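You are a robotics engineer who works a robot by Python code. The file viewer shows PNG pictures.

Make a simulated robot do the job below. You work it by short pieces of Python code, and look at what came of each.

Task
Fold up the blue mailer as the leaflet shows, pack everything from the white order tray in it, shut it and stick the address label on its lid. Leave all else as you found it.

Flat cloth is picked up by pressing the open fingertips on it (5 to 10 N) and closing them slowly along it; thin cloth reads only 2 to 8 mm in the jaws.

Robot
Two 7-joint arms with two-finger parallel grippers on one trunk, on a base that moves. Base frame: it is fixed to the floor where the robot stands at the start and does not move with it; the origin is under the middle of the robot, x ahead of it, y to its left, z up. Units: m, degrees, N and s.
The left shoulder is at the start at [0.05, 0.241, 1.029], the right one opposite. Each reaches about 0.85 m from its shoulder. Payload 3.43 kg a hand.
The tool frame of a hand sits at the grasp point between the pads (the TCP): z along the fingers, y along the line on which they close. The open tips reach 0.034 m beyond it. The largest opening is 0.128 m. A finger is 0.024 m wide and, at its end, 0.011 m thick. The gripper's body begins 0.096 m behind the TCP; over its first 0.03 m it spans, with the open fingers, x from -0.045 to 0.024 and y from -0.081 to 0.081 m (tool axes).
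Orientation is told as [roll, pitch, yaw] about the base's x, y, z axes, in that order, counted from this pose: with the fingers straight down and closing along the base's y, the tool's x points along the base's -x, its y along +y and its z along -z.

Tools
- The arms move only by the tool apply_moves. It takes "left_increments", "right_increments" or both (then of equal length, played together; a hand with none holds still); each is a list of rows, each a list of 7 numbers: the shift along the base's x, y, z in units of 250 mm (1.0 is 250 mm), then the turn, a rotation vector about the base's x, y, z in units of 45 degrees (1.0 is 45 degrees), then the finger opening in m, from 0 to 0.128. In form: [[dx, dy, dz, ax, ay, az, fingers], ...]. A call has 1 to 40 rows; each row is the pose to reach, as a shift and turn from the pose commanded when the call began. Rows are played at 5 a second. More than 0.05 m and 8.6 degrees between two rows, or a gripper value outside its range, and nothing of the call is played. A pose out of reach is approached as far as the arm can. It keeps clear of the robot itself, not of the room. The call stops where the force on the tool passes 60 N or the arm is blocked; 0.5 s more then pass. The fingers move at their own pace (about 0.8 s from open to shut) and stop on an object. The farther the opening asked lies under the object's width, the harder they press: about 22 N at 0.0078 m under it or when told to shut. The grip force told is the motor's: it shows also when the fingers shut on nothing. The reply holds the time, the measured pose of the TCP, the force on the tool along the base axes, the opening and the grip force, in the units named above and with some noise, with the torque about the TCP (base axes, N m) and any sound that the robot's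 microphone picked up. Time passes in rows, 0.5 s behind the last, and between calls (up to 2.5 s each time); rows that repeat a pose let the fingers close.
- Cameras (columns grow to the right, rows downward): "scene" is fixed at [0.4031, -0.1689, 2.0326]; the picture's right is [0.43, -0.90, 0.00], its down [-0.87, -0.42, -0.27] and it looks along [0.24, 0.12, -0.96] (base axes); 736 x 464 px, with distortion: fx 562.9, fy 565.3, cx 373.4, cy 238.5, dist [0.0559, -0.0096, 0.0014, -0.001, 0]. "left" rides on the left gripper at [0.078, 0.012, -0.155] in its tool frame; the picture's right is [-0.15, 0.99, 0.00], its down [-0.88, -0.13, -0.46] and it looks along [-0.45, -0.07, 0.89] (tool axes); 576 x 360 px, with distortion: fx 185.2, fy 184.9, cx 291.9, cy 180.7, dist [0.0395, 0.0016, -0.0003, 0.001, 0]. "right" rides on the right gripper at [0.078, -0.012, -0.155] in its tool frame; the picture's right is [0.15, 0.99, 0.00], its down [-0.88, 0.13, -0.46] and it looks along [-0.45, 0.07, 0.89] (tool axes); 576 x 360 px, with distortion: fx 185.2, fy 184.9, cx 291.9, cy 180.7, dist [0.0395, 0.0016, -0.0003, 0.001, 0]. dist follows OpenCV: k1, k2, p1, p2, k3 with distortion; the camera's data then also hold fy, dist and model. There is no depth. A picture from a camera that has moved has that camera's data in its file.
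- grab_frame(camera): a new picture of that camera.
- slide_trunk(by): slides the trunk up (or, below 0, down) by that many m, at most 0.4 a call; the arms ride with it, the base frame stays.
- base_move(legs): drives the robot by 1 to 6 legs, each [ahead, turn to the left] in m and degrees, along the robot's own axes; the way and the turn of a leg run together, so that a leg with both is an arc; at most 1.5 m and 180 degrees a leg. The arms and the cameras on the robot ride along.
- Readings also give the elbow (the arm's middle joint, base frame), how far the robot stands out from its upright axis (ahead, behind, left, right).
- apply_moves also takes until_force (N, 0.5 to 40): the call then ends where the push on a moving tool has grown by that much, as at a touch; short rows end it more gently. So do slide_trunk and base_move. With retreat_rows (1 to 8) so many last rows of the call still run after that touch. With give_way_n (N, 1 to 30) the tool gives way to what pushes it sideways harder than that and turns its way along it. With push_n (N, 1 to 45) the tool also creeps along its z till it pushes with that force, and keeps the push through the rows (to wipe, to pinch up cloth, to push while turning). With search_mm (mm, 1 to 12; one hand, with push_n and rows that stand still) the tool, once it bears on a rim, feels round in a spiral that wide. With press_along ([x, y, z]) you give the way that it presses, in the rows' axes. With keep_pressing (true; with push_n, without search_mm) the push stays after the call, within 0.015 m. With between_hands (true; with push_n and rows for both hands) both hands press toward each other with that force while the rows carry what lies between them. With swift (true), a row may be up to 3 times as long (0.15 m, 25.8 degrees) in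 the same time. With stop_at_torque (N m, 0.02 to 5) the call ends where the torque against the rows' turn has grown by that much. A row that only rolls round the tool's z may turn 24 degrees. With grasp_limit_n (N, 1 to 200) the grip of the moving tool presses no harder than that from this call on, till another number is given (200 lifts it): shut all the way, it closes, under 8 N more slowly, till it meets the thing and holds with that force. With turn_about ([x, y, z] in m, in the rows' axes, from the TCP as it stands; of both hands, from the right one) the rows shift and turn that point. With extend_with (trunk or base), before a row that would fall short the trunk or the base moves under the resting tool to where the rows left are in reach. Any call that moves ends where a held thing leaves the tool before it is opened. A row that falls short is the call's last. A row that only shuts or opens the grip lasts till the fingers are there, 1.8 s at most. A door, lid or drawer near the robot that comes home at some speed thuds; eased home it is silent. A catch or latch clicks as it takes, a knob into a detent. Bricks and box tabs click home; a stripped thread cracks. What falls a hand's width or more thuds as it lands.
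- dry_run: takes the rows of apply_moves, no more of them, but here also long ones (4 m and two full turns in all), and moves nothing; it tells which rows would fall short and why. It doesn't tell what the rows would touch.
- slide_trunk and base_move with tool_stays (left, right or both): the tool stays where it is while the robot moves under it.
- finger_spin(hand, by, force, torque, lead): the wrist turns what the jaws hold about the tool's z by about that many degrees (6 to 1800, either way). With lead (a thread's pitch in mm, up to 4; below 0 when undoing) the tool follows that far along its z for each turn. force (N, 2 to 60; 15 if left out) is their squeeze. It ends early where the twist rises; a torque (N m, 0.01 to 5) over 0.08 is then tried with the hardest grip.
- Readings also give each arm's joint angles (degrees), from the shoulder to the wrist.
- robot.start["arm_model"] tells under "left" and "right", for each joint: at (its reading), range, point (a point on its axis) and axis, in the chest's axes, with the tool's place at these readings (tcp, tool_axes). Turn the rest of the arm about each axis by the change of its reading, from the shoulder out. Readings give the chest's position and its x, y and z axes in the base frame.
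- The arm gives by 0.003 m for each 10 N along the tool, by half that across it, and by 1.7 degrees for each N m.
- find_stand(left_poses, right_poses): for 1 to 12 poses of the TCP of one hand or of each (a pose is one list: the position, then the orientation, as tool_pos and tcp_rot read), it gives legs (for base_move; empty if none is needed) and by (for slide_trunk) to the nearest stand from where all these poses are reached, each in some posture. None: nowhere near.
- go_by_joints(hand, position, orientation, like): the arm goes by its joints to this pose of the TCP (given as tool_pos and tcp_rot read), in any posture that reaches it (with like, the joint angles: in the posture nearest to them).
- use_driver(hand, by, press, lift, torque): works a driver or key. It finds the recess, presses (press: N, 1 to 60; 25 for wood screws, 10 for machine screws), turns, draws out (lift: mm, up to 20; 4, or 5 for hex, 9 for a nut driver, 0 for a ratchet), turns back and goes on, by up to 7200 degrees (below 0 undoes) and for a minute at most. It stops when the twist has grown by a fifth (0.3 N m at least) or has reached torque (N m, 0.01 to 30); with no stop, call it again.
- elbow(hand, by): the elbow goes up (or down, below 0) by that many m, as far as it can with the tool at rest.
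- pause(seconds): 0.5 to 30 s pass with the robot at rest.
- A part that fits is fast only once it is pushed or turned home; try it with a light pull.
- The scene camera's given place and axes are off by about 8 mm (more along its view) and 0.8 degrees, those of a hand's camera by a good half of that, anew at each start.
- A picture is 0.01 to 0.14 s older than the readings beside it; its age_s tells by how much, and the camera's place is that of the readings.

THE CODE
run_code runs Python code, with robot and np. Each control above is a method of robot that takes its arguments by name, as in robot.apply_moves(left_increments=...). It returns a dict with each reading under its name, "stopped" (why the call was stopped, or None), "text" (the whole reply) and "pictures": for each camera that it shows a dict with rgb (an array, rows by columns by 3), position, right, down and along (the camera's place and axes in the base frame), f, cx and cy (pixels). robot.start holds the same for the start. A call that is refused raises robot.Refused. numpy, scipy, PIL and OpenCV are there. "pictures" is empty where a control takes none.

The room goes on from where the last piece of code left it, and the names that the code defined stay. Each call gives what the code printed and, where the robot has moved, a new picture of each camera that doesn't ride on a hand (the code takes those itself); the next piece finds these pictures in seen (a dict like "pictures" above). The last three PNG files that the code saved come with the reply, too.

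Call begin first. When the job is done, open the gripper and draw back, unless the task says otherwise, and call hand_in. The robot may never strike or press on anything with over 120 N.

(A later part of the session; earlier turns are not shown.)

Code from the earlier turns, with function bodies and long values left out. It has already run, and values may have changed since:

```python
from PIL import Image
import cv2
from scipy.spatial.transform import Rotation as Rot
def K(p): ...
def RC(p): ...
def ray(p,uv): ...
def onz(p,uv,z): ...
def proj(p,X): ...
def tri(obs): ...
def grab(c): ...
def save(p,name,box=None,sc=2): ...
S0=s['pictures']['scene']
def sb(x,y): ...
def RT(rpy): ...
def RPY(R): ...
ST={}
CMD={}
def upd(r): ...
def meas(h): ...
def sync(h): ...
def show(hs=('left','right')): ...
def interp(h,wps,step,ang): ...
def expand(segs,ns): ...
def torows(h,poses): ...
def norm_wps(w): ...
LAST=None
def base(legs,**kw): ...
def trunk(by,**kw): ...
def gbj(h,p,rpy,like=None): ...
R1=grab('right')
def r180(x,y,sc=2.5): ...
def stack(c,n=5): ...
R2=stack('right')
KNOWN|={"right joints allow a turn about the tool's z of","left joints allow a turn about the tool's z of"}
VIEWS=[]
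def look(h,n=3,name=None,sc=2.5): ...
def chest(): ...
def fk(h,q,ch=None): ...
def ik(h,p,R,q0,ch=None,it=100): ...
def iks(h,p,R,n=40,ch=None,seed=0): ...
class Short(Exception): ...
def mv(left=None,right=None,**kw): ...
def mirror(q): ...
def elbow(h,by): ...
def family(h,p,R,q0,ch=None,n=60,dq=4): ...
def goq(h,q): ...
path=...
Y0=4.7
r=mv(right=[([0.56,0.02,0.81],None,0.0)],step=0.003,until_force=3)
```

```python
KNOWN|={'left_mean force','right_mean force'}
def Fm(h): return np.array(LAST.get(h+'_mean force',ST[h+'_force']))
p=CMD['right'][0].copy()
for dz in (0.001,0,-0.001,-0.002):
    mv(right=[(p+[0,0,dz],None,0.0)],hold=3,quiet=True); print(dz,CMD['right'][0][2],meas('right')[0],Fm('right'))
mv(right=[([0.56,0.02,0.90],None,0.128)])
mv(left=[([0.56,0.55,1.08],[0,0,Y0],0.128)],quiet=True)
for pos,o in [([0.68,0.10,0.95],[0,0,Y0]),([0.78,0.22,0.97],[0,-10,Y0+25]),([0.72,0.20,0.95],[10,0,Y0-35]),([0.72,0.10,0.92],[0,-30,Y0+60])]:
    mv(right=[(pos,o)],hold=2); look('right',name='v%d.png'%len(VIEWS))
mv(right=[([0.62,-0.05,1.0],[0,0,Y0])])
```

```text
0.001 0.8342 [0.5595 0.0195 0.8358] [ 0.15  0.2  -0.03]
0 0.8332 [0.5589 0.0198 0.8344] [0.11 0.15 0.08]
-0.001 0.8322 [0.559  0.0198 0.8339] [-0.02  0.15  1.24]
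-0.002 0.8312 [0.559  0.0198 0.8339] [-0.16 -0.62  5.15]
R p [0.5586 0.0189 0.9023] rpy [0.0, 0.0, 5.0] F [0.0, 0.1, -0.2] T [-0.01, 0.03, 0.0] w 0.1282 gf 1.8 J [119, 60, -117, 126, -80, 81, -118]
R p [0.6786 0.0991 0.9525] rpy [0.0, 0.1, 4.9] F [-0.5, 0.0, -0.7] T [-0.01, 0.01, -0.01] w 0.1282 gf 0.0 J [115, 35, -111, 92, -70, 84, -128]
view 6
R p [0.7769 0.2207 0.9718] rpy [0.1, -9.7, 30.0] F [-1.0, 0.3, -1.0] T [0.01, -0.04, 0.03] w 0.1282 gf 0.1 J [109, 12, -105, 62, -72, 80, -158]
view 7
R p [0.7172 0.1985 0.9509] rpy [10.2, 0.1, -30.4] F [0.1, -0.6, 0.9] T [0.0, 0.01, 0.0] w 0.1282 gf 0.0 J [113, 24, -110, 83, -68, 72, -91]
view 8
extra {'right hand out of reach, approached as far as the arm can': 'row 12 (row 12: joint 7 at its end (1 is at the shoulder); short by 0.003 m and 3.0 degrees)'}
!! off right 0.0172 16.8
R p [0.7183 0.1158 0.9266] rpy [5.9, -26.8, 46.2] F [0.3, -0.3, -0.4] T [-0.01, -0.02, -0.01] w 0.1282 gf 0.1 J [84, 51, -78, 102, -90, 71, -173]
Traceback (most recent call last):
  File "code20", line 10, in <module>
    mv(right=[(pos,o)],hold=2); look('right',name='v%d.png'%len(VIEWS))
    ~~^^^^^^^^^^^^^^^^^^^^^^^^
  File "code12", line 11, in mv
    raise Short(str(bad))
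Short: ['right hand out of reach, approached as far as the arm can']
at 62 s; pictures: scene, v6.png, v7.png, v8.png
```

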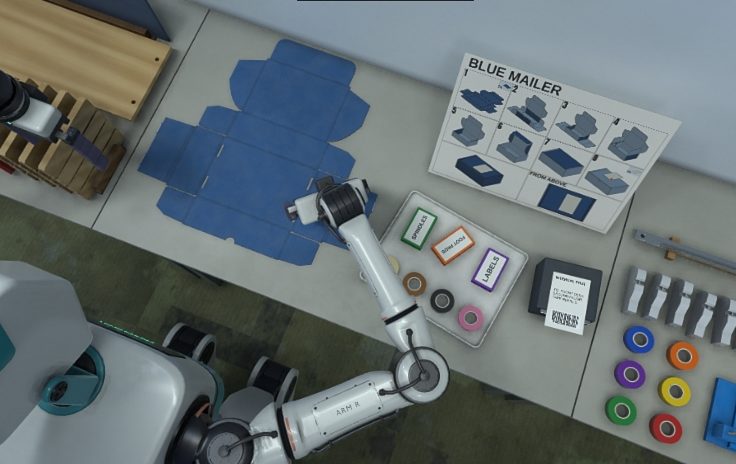

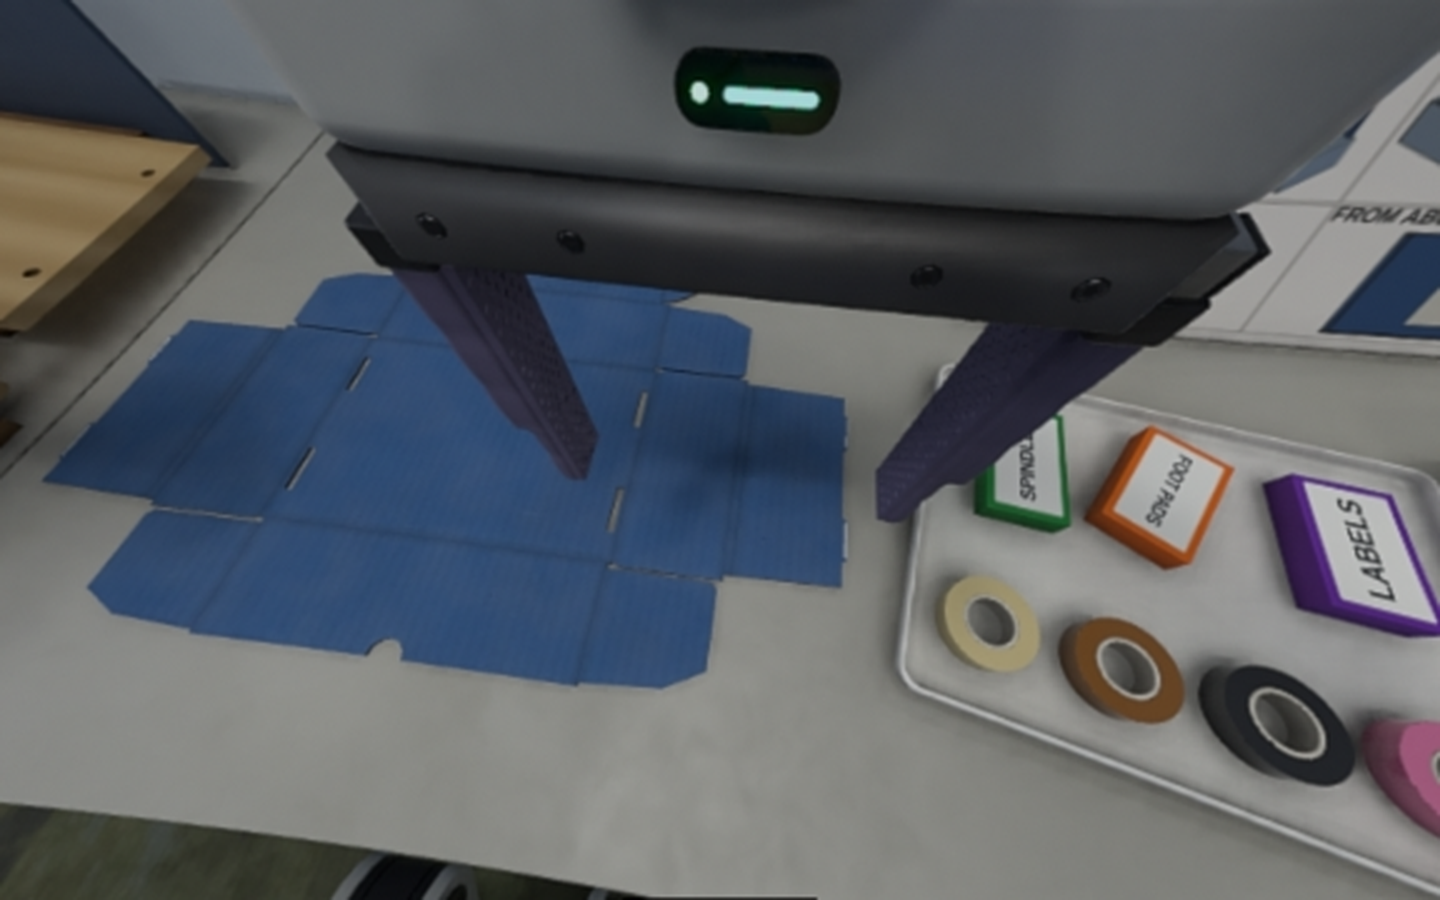

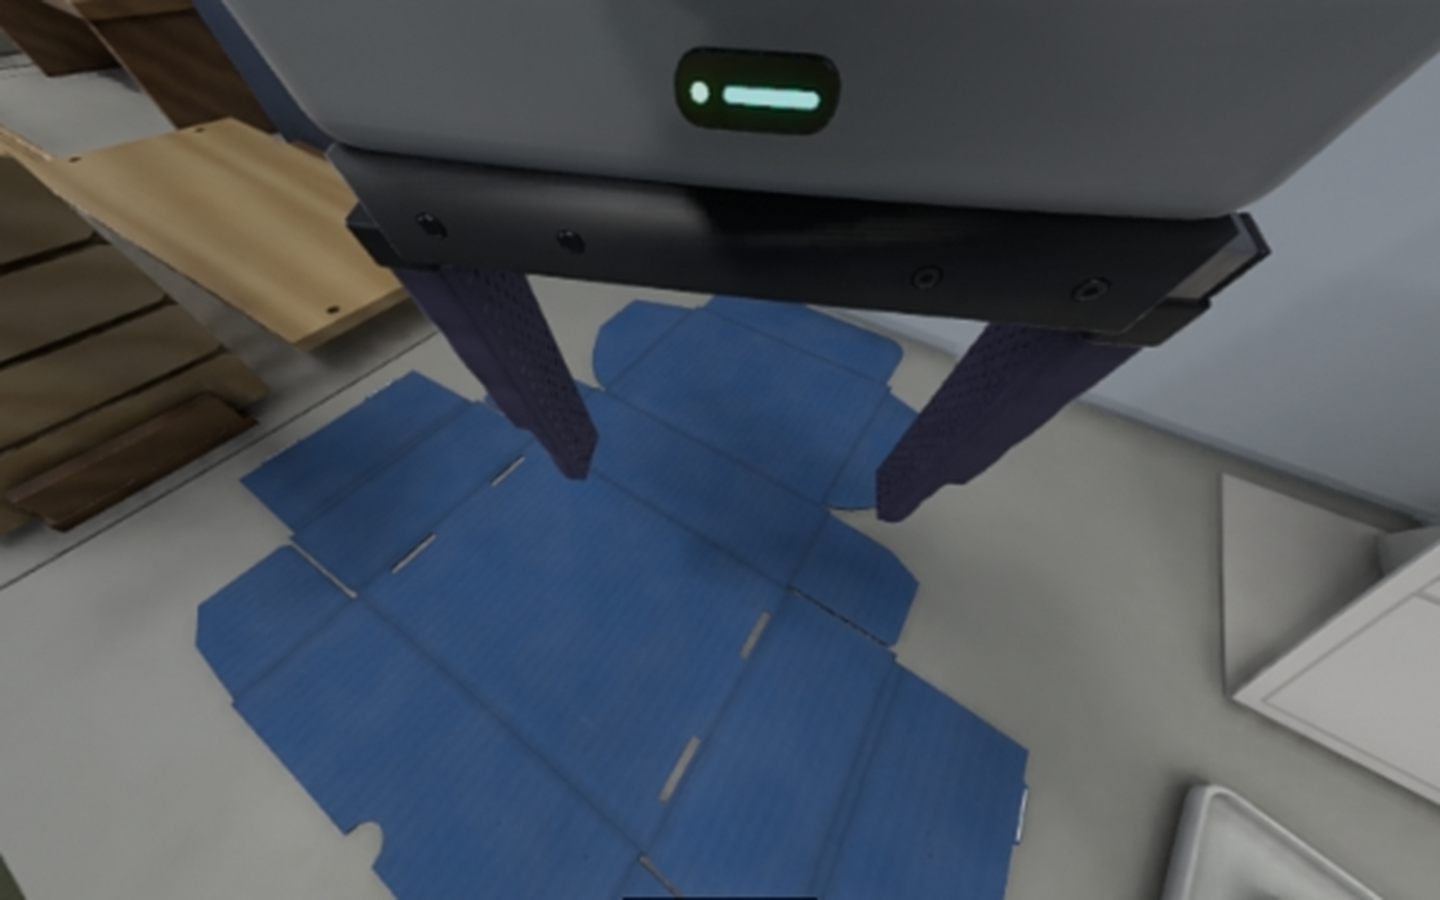

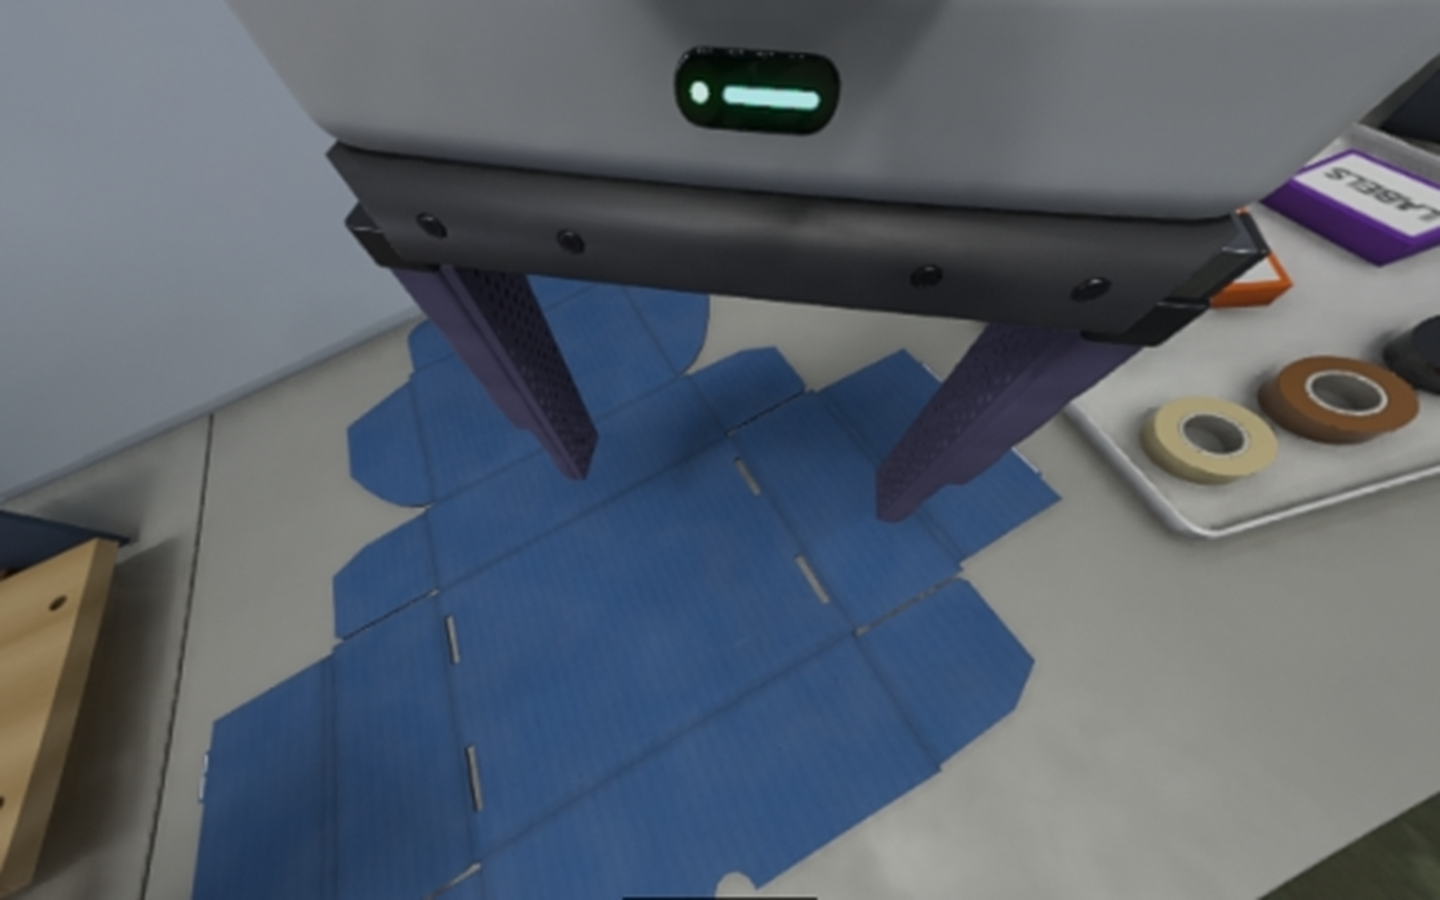

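```python
mv(right=[([0.62,-0.08,1.0],[0,0,Y0])])
for pos,o in [([0.66,0.42,0.96],[0,0,Y0]),([0.76,0.34,0.97],[0,-10,Y0-25]),([0.72,0.34,0.95],[-10,0,Y0+35])]:
    mv(left=[(pos,o)],hold=2); look('left',name='v%d.png'%len(VIEWS))
mv(left=[([0.56,0.52,1.05],[0,0,Y0])])
S1=stack('scene',6)
```

```text
R p [ 0.6199 -0.08    1.0012] rpy [0.2, 0.2, 4.6] F [-0.7, -0.1, -0.5] T [-0.05, 0.0, -0.01] w 0.1282 gf 0.0 J [98, 67, -76, 105, -81, 109, -140]
L p [0.6571 0.4193 0.9622] rpy [0.0, 0.1, 4.7] F [0.3, 0.2, 0.5] T [0.0, -0.03, 0.02] w 0.1279 gf 0.0 J [110, 30, -103, 89, -72, 88, -123]
view 9
L p [0.7587 0.3387 0.9686] rpy [-0.1, -9.9, -20.4] F [0.1, -0.4, 0.3] T [0.03, 0.01, 0.01] w 0.1279 gf 0.1 J [106, 13, -100, 65, -77, 82, -154]
view 10
L p [0.7187 0.3368 0.951 ] rpy [-10.0, 0.2, 39.5] F [0.0, -0.5, 0.0] T [-0.01, -0.01, -0.01] w 0.1279 gf 0.0 J [107, 19, -104, 77, -72, 77, -90]
view 11
L p [0.559  0.5174 1.0525] rpy [-0.2, -0.2, 4.7] F [0.6, 0.1, -0.2] T [0.0, -0.01, 0.01] w 0.1279 gf 0.0 J [124, 53, -98, 107, -65, 102, -125]
at 72 s; pictures: scene, v9.png, v10.png, v11.png
```

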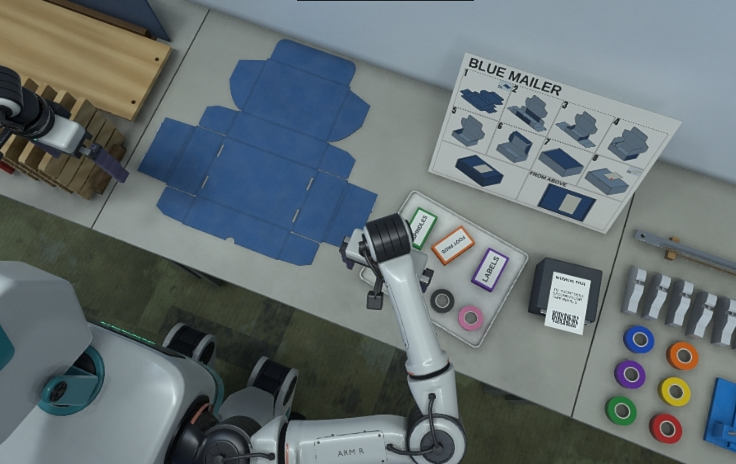

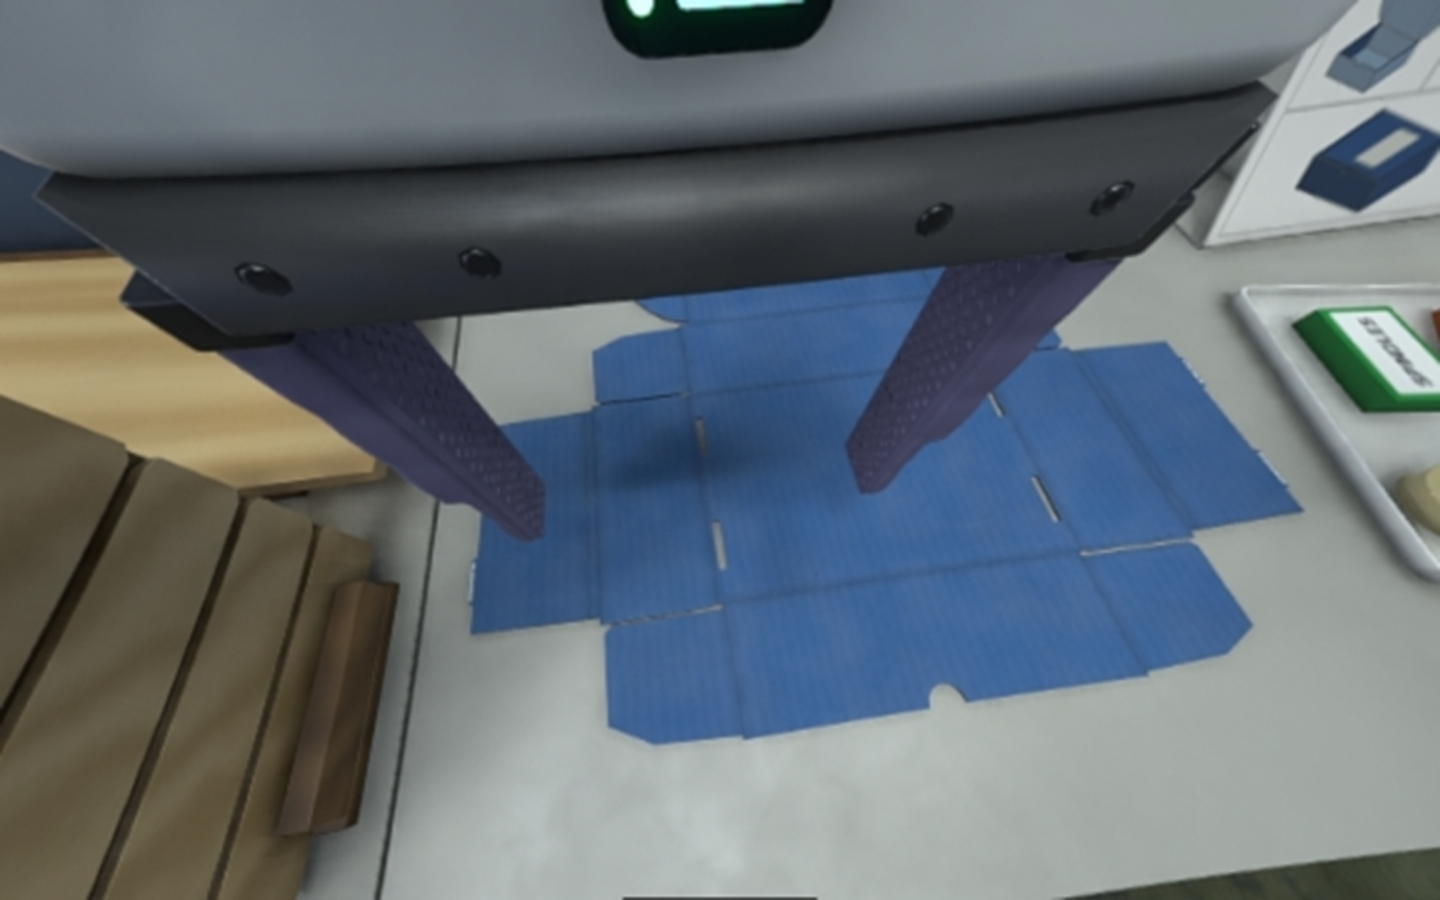

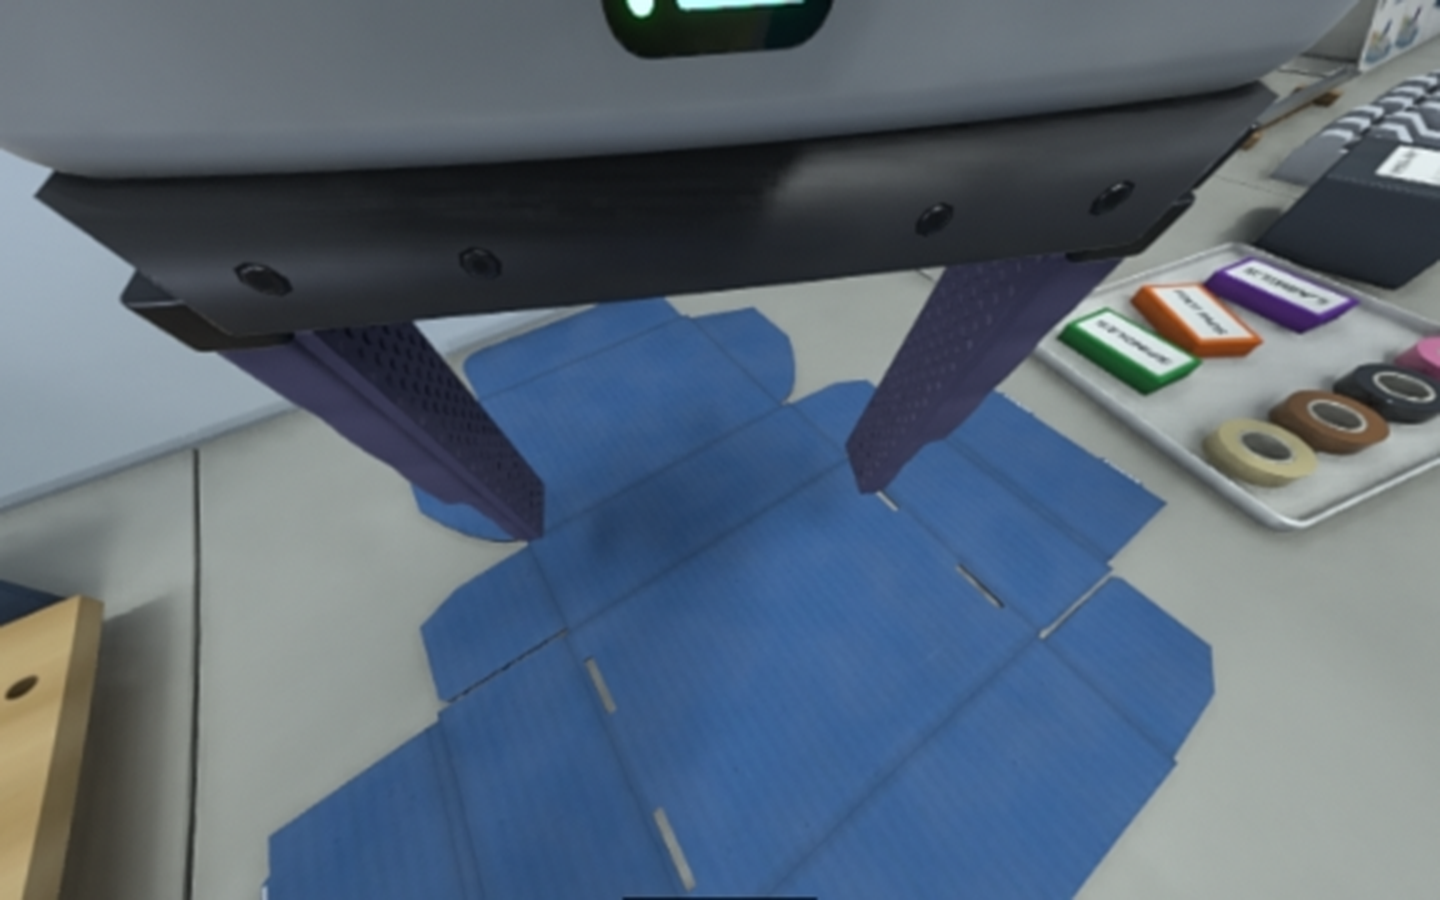

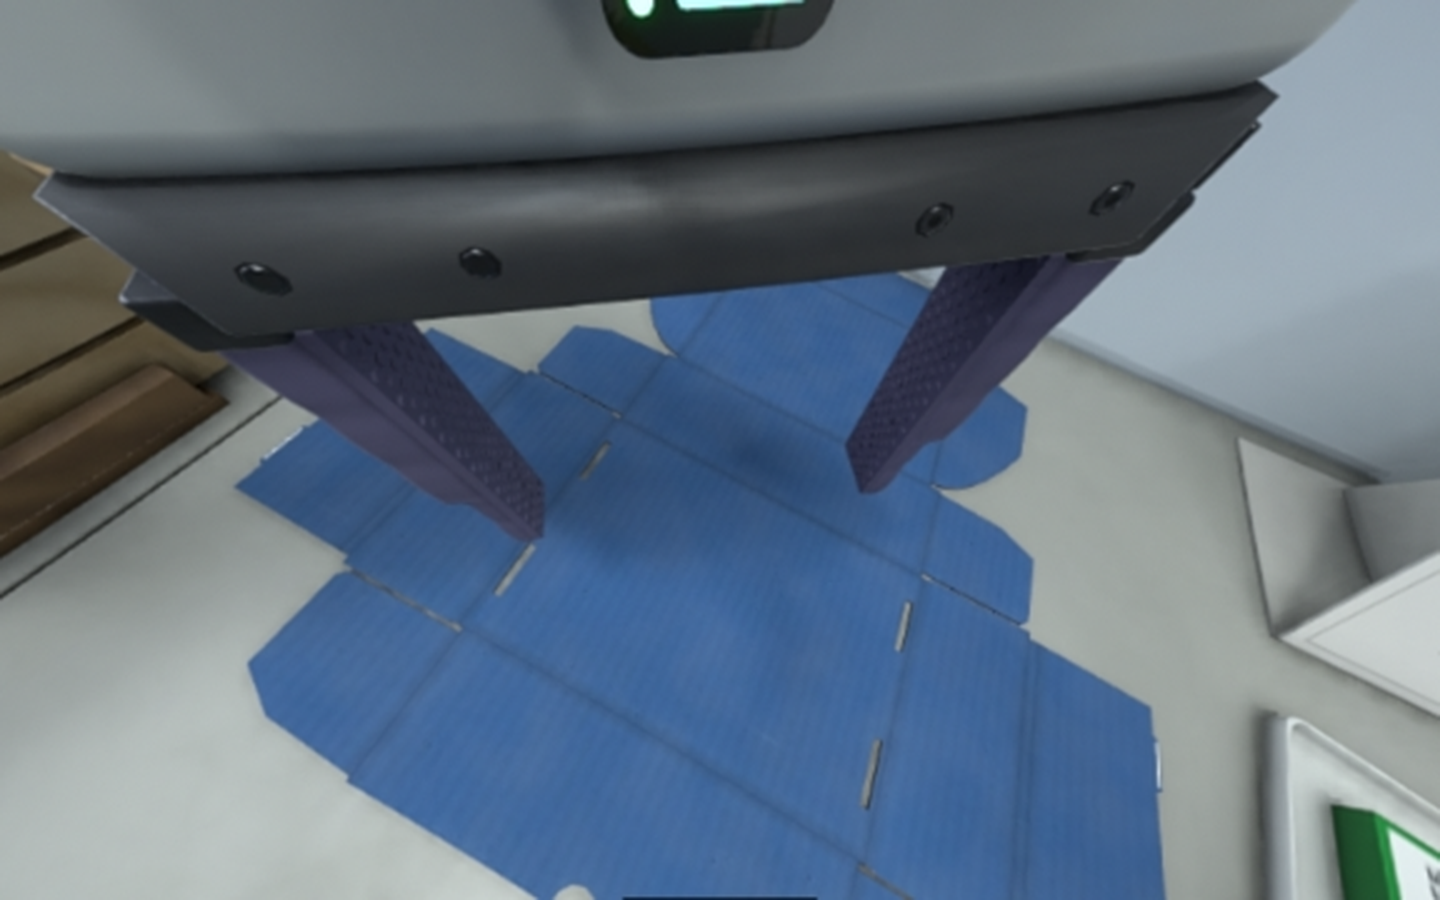

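```python
from scipy.optimize import least_squares
O={6:dict(sFL=(301,468),sBL=(359,374),sFR=(617,510),sBR=(641,409),iLF=(45,481),iLB=(189,321),iRF=(842,587),iRB=(845,399),fwL=(190,632),fwR=(577,685),eFL1=(89,587),eFL2=(110,612),eFR1=(707,671),eFR2=(663,688),eBR1=(751,329)),
7:dict(sFL=(413,553),sBL=(508,471),sFR=(679,769),sBR=(755,635),iLF=(240,480),iLB=(413,371),iRB=(1028,751),fwL=(232,706),eFL1=(198,606),eFL2=(196,644),eBR1=(919,583),wL1=(636,300)),
8:dict(sFL=(475,778),sBL=(453,640),sFR=(812,580),sBR=(748,476),iLB=(214,721),iRF=(1061,497),iRB=(905,349),fwR=(941,769),eFR1=(1035,660),eFR2=(1016,709),eBR1=(775,347),eBL1=(333,578),wL1=(348,428)),
9:dict(sFL=(719,546),sBL=(702,437),sFR=(1045,499),iLF=(471,634),iRF=(1303,510),iRB=(1166,342),fwL=(745,739),fwR=(1148,675),eFL1=(609,726),eFL2=(655,744),eFR1=(1252,625),eFR2=(1229,652),eBL1=(593,351)),
10:dict(sFL=(675,849),sBL=(600,686),sFR=(980,585),iLB=(269,837),iRF=(1166,503),fwR=(1176,763),eFR1=(1211,647),eFR2=(1214,692),eBL1=(420,627),wR1=(754,307),eBR1=(868,380)),
11:dict(sFL=(515,570),sBL=(596,460),sFR=(872,774),sBR=(905,626),iLF=(235,487),iLB=(430,329),iRB=(1151,708),fwL=(347,780),eFL1=(248,664),eFL2=(266,715),eBR1=(1032,560),eBL1=(575,326),wR1=(1026,408)),
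4:dict(sFL=(391,550),sBL=(420,478),sFR=(604,561),sBR=(616,488),iLF=(225,572),iLB=(297,449),iRF=(751,599),iRB=(754,471),fwL=(338,664),fwR=(585,676),eFL1=(269,640),eFR1=(667,660),wR1=(685,335),lab0=(1226,509),lab1=(1319,505),lab3=(1323,651)),
3:dict(sFL=(721,520),sBL=(710,456),sFR=(914,493),iLF=(582,569),iLB=(580,450),iRF=(1057,499),iRB=(1002,396),fwL=(736,621),eFR1=(1015,562),wL1=(646,317)),
0:dict(lab0=(673,531),lab1=(781,528),lab2=(821,705),lab3=(676,712),iRB=(203,508),wR1=(268,371),leafR=(787,464),leafL=(374,440)),
1:dict(lab0=(934,511),lab1=(1052,507),lab2=(1180,720),lab3=(1020,727),iRB=(383,471),iRF=(270,666),wR1=(378,309),sBR=(147,495),sFR=(38,608))}
OS={k:sb(*v) for k,v in dict(sFL=(382,729),sBL=(452,588),sFR=(791,880),sBR=(854,737),iLF=(79,677),iLB=(207,437),iRF=(1057,1045),iRB=(1161,786),fwL=(281,912),fwR=(712,1078),eFL1=(163,833),eFL2=(195,872),eFR1=(862,1099),eFR2=(808,1106),eBR1=(1061,632),eBL1=(393,389),wL1=(537,180),wR1=(1127,386)).items()}
sc_=lambda x,y:(340+x/5-0.4,170+y/5-0.4); sa_=lambda x,y:(420+x/5-0.4,40+y/5-0.4)
OS.update(lab0=sc_(1066,508),lab1=sc_(1255,551),lab2=sc_(1214,826),lab3=sc_(1022,778),leafL=sa_(40,657),leafR=sa_(930,969),leafT=sa_(1310,408),leafTL=sa_(229,62))
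def r180(x,y,sc=2.5): return (575.5-(x+0.5)/sc,359.5-(y+0.5)/sc)
OB=[(VIEWS[i],VIEWS[i]['hand'],{k:r180(*v) for k,v in o.items()}) for i,o in O.items()]+[(S0,'scene',OS)]
OB+=[(R1,'right',{k:r180(*v) for k,v in dict(leafL=(381,645),leafR=(923,692),leafT=(921,338)).items()}),(R2,'right',{'leafTL':r180(329,330)})]
names=sorted({k for _,_,o in OB for k in o})
def corr(p,c):
    q=dict(p);R=RC(p); R2=Rot.from_rotvec(c[:3]).as_matrix()@R
    q['right'],q['down'],q['along']=R2; q['position']=np.array(p['position'])+R.T@c[3:]; return q
X0=np.array([tri([(p,o[k]) for p,_,o in OB if k in o])[0] for k in names])
ci={'left':0,'right':1,'scene':2}
def res(x):
    C=x[:18].reshape(3,6);X=x[18:18+3*len(names)].reshape(-1,3);E=x[18+3*len(names):].reshape(-1,6);r=[]
    for (p,h,o),e in zip(OB,E):
        q=corr(p,C[ci[h]]+e); ks=list(o)
        r.append((proj(q,X[[names.index(k) for k in ks]]).reshape(-1,2)-np.array([o[k] for k in ks])).ravel()/0.4)
    r.append((C/np.array([.01]*3+[.006]*3)).ravel()); r.append((E/np.array([.001]*3+[.0004]*3)).ravel())
    r.append([(X[names.index(k),2]-0.8015)/0.0007 for k in names if k[0]=='s'])
    return np.concatenate(r)
sol=least_squares(res,np.r_[np.zeros(18),X0.ravel(),np.zeros(6*len(OB))],loss='soft_l1',x_scale=0.001)
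CAL={h:sol.x[6*i:6*i+6] for h,i in ci.items()}
print({h:(np.degrees(c[:3]).round(2),(c[3:]*1000).round(1)) for h,c in CAL.items()},np.sqrt(np.mean(sol.fun**2)))
XP=dict(zip(names,sol.x[18:18+3*len(names)].reshape(-1,3)))
ctr=np.mean([XP[k] for k in('sFL','sFR','sBL','sBR')],0)
d=XP['iLF']+XP['iLB']-XP['iRF']-XP['iRB'];yaw=np.degrees(np.arctan2(-d[0],d[1]));print(ctr,yaw)
Rb=Rot.from_euler('z',yaw,degrees=True).as_matrix()
for k in names: print(k,XP[k],((XP[k]-ctr)@Rb*1000).round(1))
```

```text
{'left': (array([0.44, 0.18, 0.19]), array([-1.2,  0.1, 10.5])), 'right': (array([ 0.3 , -0.12, -0.22]), array([10.7, -4.1, -6.5])), 'scene': (array([-0.08,  0.56,  0.37]), array([  0.4, -11.4,   5.7]))} 0.5970749008236009
[0.7195 0.2979 0.8016] 5.011742047163731
eBL1 [0.8365 0.5008 0.8024] [134.2 191.9   0.9]
eBR1 [0.87   0.1181 0.8013] [ 134.2 -192.3   -0.3]
eFL1 [0.57   0.4774 0.8024] [-133.3  191.8    0.9]
eFL2 [0.5603 0.452  0.8036] [-145.2  167.3    2. ]
eFR1 [0.6035 0.0947 0.8009] [-133.4 -192.4   -0.7]
eFR2 [0.5891 0.1177 0.8013] [-145.7 -168.2   -0.3]
fwL [0.5591 0.4023 0.8019] [-150.7  118.     0.4]
fwR [0.5795 0.1676 0.8009] [-150.9 -117.6   -0.7]
iLB [0.7688 0.5746 0.802 ] [ 73.2 271.3   0.5]
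iLF [0.624  0.5627 0.8005] [-72.1 272.1  -1.1]
iRB [0.8164 0.0329 0.801 ] [  73.3 -272.5   -0.6]
iRF [0.6714 0.0204 0.8005] [ -72.2 -272.3   -1. ]
lab0 [ 0.7993 -0.3807  0.8781] [  20.2 -683.    76.6]
lab1 [ 0.816  -0.4558  0.876 ] [  30.3 -759.3   74.5]
lab2 [ 0.7043 -0.4792  0.8759] [ -83.1 -772.9   74.3]
lab3 [ 0.6886 -0.4044  0.8768] [ -92.2 -697.    75.2]
leafL [ 0.9189 -0.047   0.8028] [ 168.5 -361.     1.2]
leafR [ 0.9569 -0.4672  0.8035] [ 169.6 -783.     2. ]
leafT [ 1.1048 -0.4524  1.0643] [ 318.2 -781.1  262.7]
leafTL [ 1.0674 -0.0344  1.0651] [ 317.5 -361.5  263.5]
sBL [0.7514 0.4157 0.8014] [ 42.  114.5  -0.2]
sBR [0.7712 0.1874 0.8017] [  41.8 -114.7    0.1]
sFL [0.6679 0.4083 0.8015] [-41.8 114.4  -0. ]
sFR [0.6876 0.1805 0.8017] [ -42.  -114.2    0.1]
wL1 [0.9816 0.4942 0.8007] [278.2 172.6  -0.8]
wR1 [1.0117 0.1488 0.8004] [ 278.  -174.1   -1.2]
at 72 s; pictures: none, as the robot has not moved
```

```python
from PIL import ImageDraw
def cal(p,h=None):
    if p.get('cal'): return p
    q=corr(p,CAL[h or p.get('hand','scene')]); q['cal']=True; return q
VIEWS=[cal(v) for v in VIEWS]; S0c=cal(S0,'scene'); S1c=cal(S1,'scene')
def look(h,n=3,name=None,sc=2.5):
    p=stack(h,n); p['hand']=h
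    if h!='scene': p['tp'],p['tR']=meas(h)
    p=cal(p); VIEWS.append(p)
    if name:
        im=Image.fromarray(p['rgb'])
        if h!='scene': im=im.rotate(180)
        im.resize((int(im.width*sc),int(im.height*sc)),Image.LANCZOS).save(name)
    print('view',len(VIEWS)-1,h)
    return p
ZT=0.800
BOX=dict(c=np.array([ctr[0],ctr[1],ZT]),yaw=yaw)
def RB(): return Rot.from_euler('z',BOX['yaw'],degrees=True).as_matrix()
def B(u,v=None,w=0):
    a=np.array(u,float) if v is None else np.array([u,v,w],float)
    return BOX['c']+a@RB().T/1000
def toB(X): return (np.array(X)-BOX['c'])@RB()*1000
def ortho(p,ur,vr,w=1.5,sc=2,grid=20,name=None):
    U,V=np.meshgrid(np.arange(ur[1],ur[0],-1/sc),np.arange(vr[1],vr[0],-1/sc),indexing='ij')
    X=B(np.c_[U.ravel(),V.ravel(),np.full(U.size,w)])
    c=(X-p['position'])@RC(p).T; n=c[:,:2]/np.maximum(c[:,2:],1e-3); k1,k2,p1,p2,_=p['dist']; r2=(n**2).sum(1); x,y=n.T
    f=1+k1*r2+k2*r2*r2; xd=x*f+2*p1*x*y+p2*(r2+2*x*x); yd=y*f+p1*(r2+2*y*y)+2*p2*x*y
    mx=(p['f']*xd+p['cx']).reshape(U.shape).astype(np.float32); my=(p['fy']*yd+p['cy']).reshape(U.shape).astype(np.float32)
    im=Image.fromarray(cv2.remap(p['rgb'],mx,my,cv2.INTER_CUBIC)); d=ImageDraw.Draw(im,'RGBA')
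    if grid:
        for u in np.arange(np.ceil(ur[0]/grid)*grid,ur[1],grid):
            y=(ur[1]-u)*sc; d.line([(0,y),(im.width,y)],fill=(255,255,0,50)); d.text((2,y),str(int(u)),fill=(255,0,0))
        for v in np.arange(np.ceil(vr[0]/grid)*grid,vr[1],grid):
            x=(vr[1]-v)*sc; d.line([(x,0),(x,im.height)],fill=(255,255,0,50)); d.text((x,2),str(int(v)),fill=(255,0,0))
    if name: im.save(name)
    return im
ortho(S1c,(-260,400),(-320,320),sc=2,name='a.png')
ortho(VIEWS[7],(0,380),(-290,60),sc=3.5,name='b.png')
ortho(VIEWS[6],(-170,60),(-290,20),sc=4.5,grid=10,name='c.png')
```

```text
at 72 s; pictures: a.png, b.png, c.png
```

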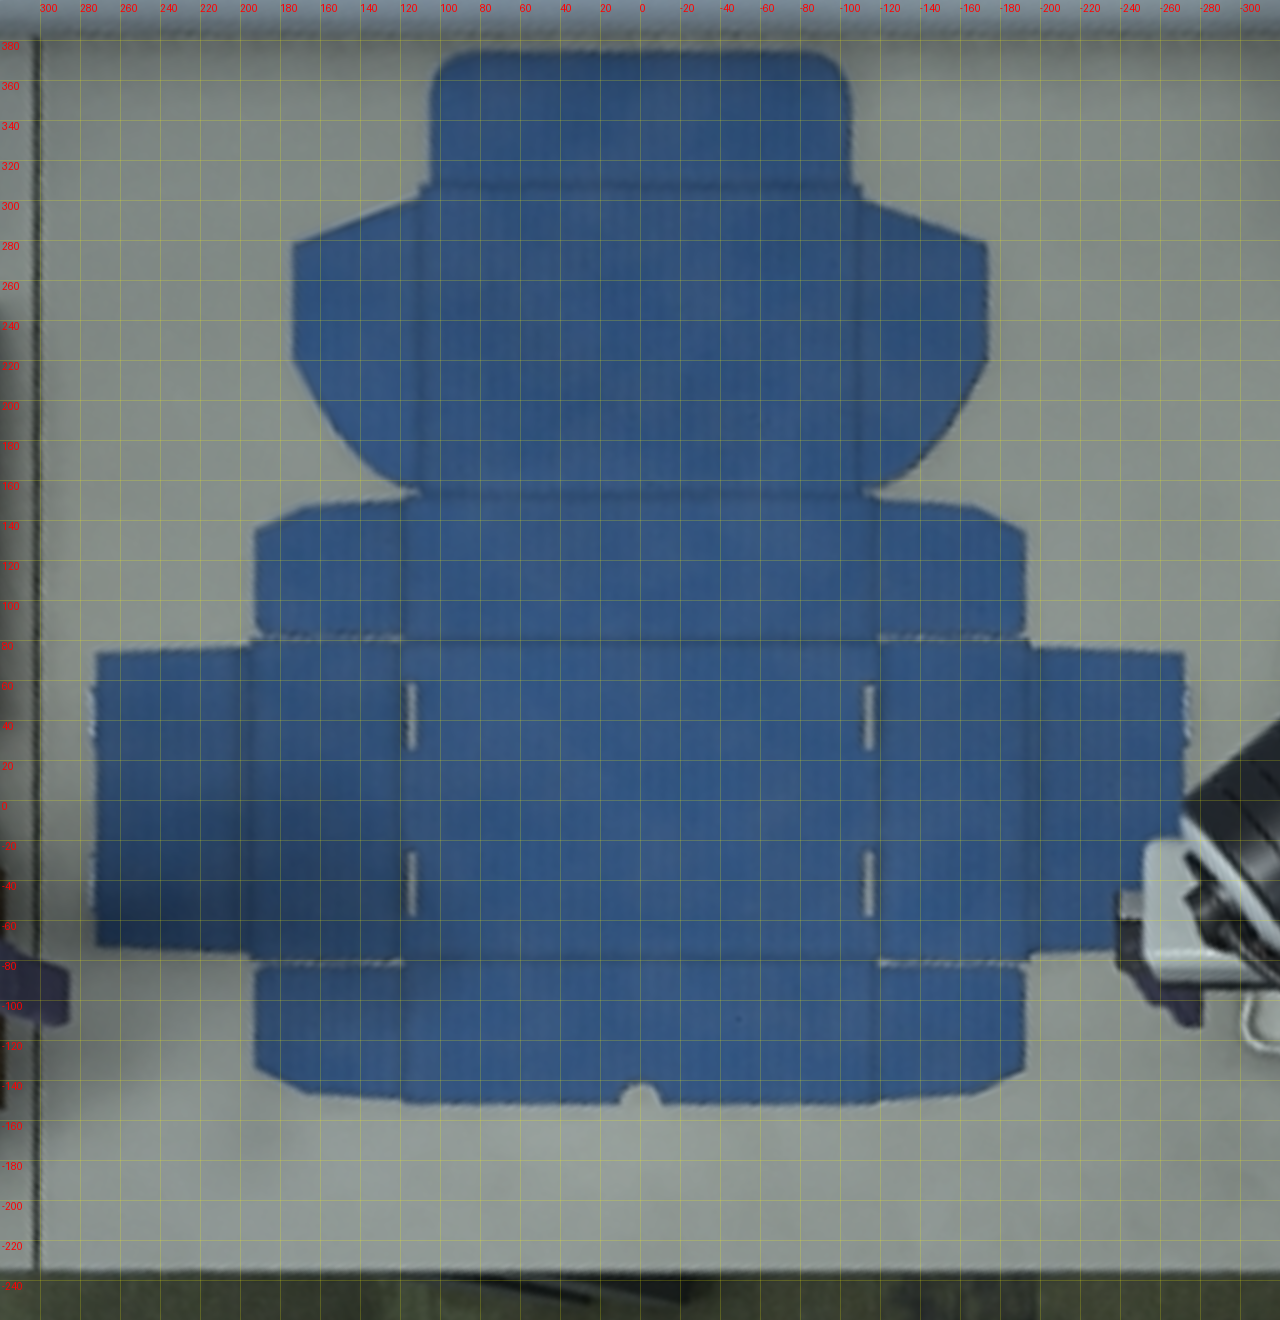

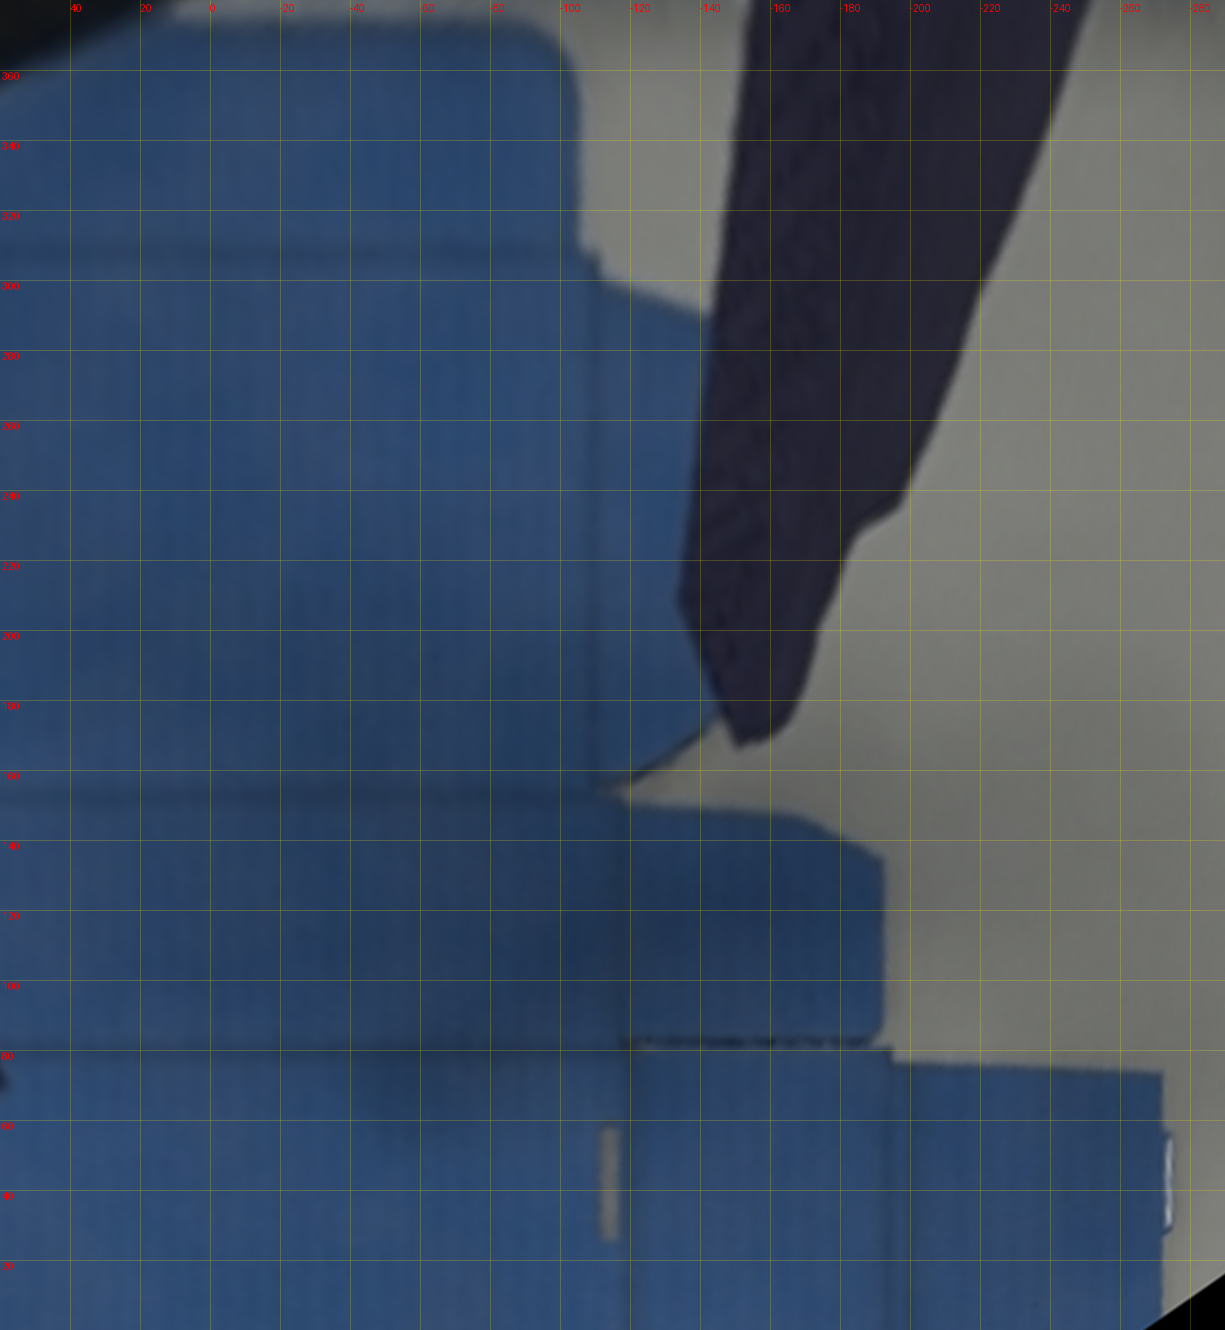

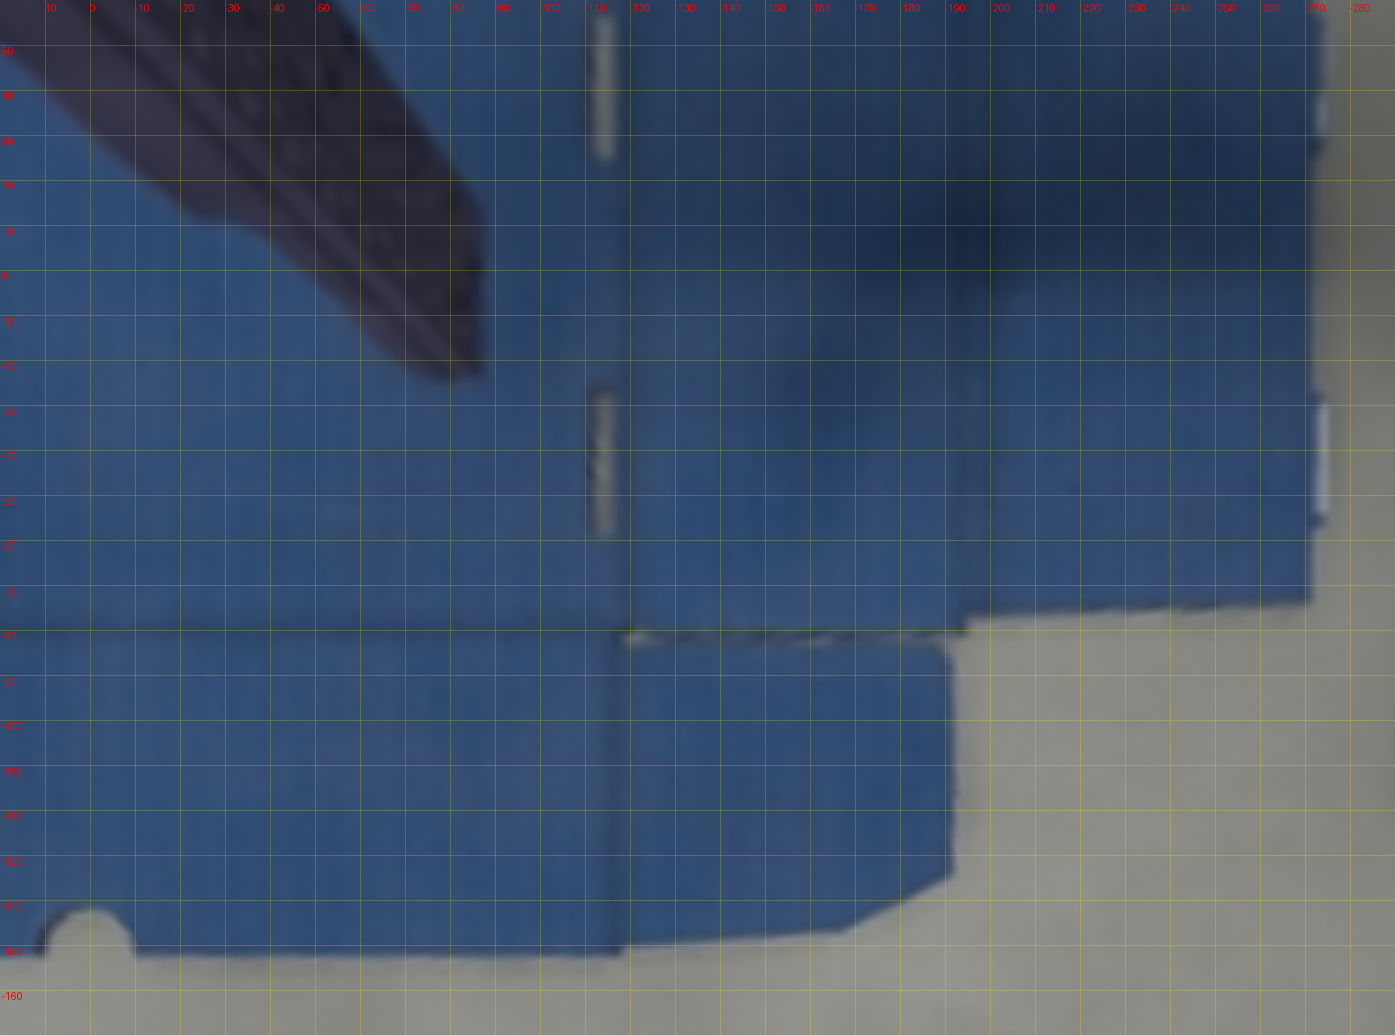

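```python
mv(left=[([0.56,0.40,1.05],[0,0,Y0]),([0.56,0.30,1.08],[0,-45,Y0-50])],right=[([0.62,0.0,1.0],[0,0,Y0]),([0.68,0.10,1.0],[0,0,Y0-50])],dry=True)
mv(left=[([0.56,0.40,1.05],[0,0,Y0]),([0.56,0.30,1.08],[0,-45,Y0-40])],right=[([0.62,0.0,1.0],[0,0,Y0]),([0.68,0.10,1.0],[0,0,Y0-40])],hold=2)
look('left',name='a.png'); look('right',name='b.png')
```

```text
dry 14 every row is in reach
L p [0.5585 0.2984 1.081 ] rpy [0.0, -45.0, -35.5] F [0.0, 0.2, -0.4] T [-0.01, 0.03, 0.0] w 0.1279 gf 0.0 J [122, 43, -88, 135, -95, 65, -119]
R p [0.6802 0.1004 0.9995] rpy [-0.3, 0.4, -35.1] F [-0.1, 1.0, 0.3] T [-0.01, 0.02, -0.01] w 0.1282 gf 0.1 J [103, 36, -86, 89, -79, 102, -85]
view 12 left
view 13 right
at 75 s; pictures: scene, a.png, b.png
```

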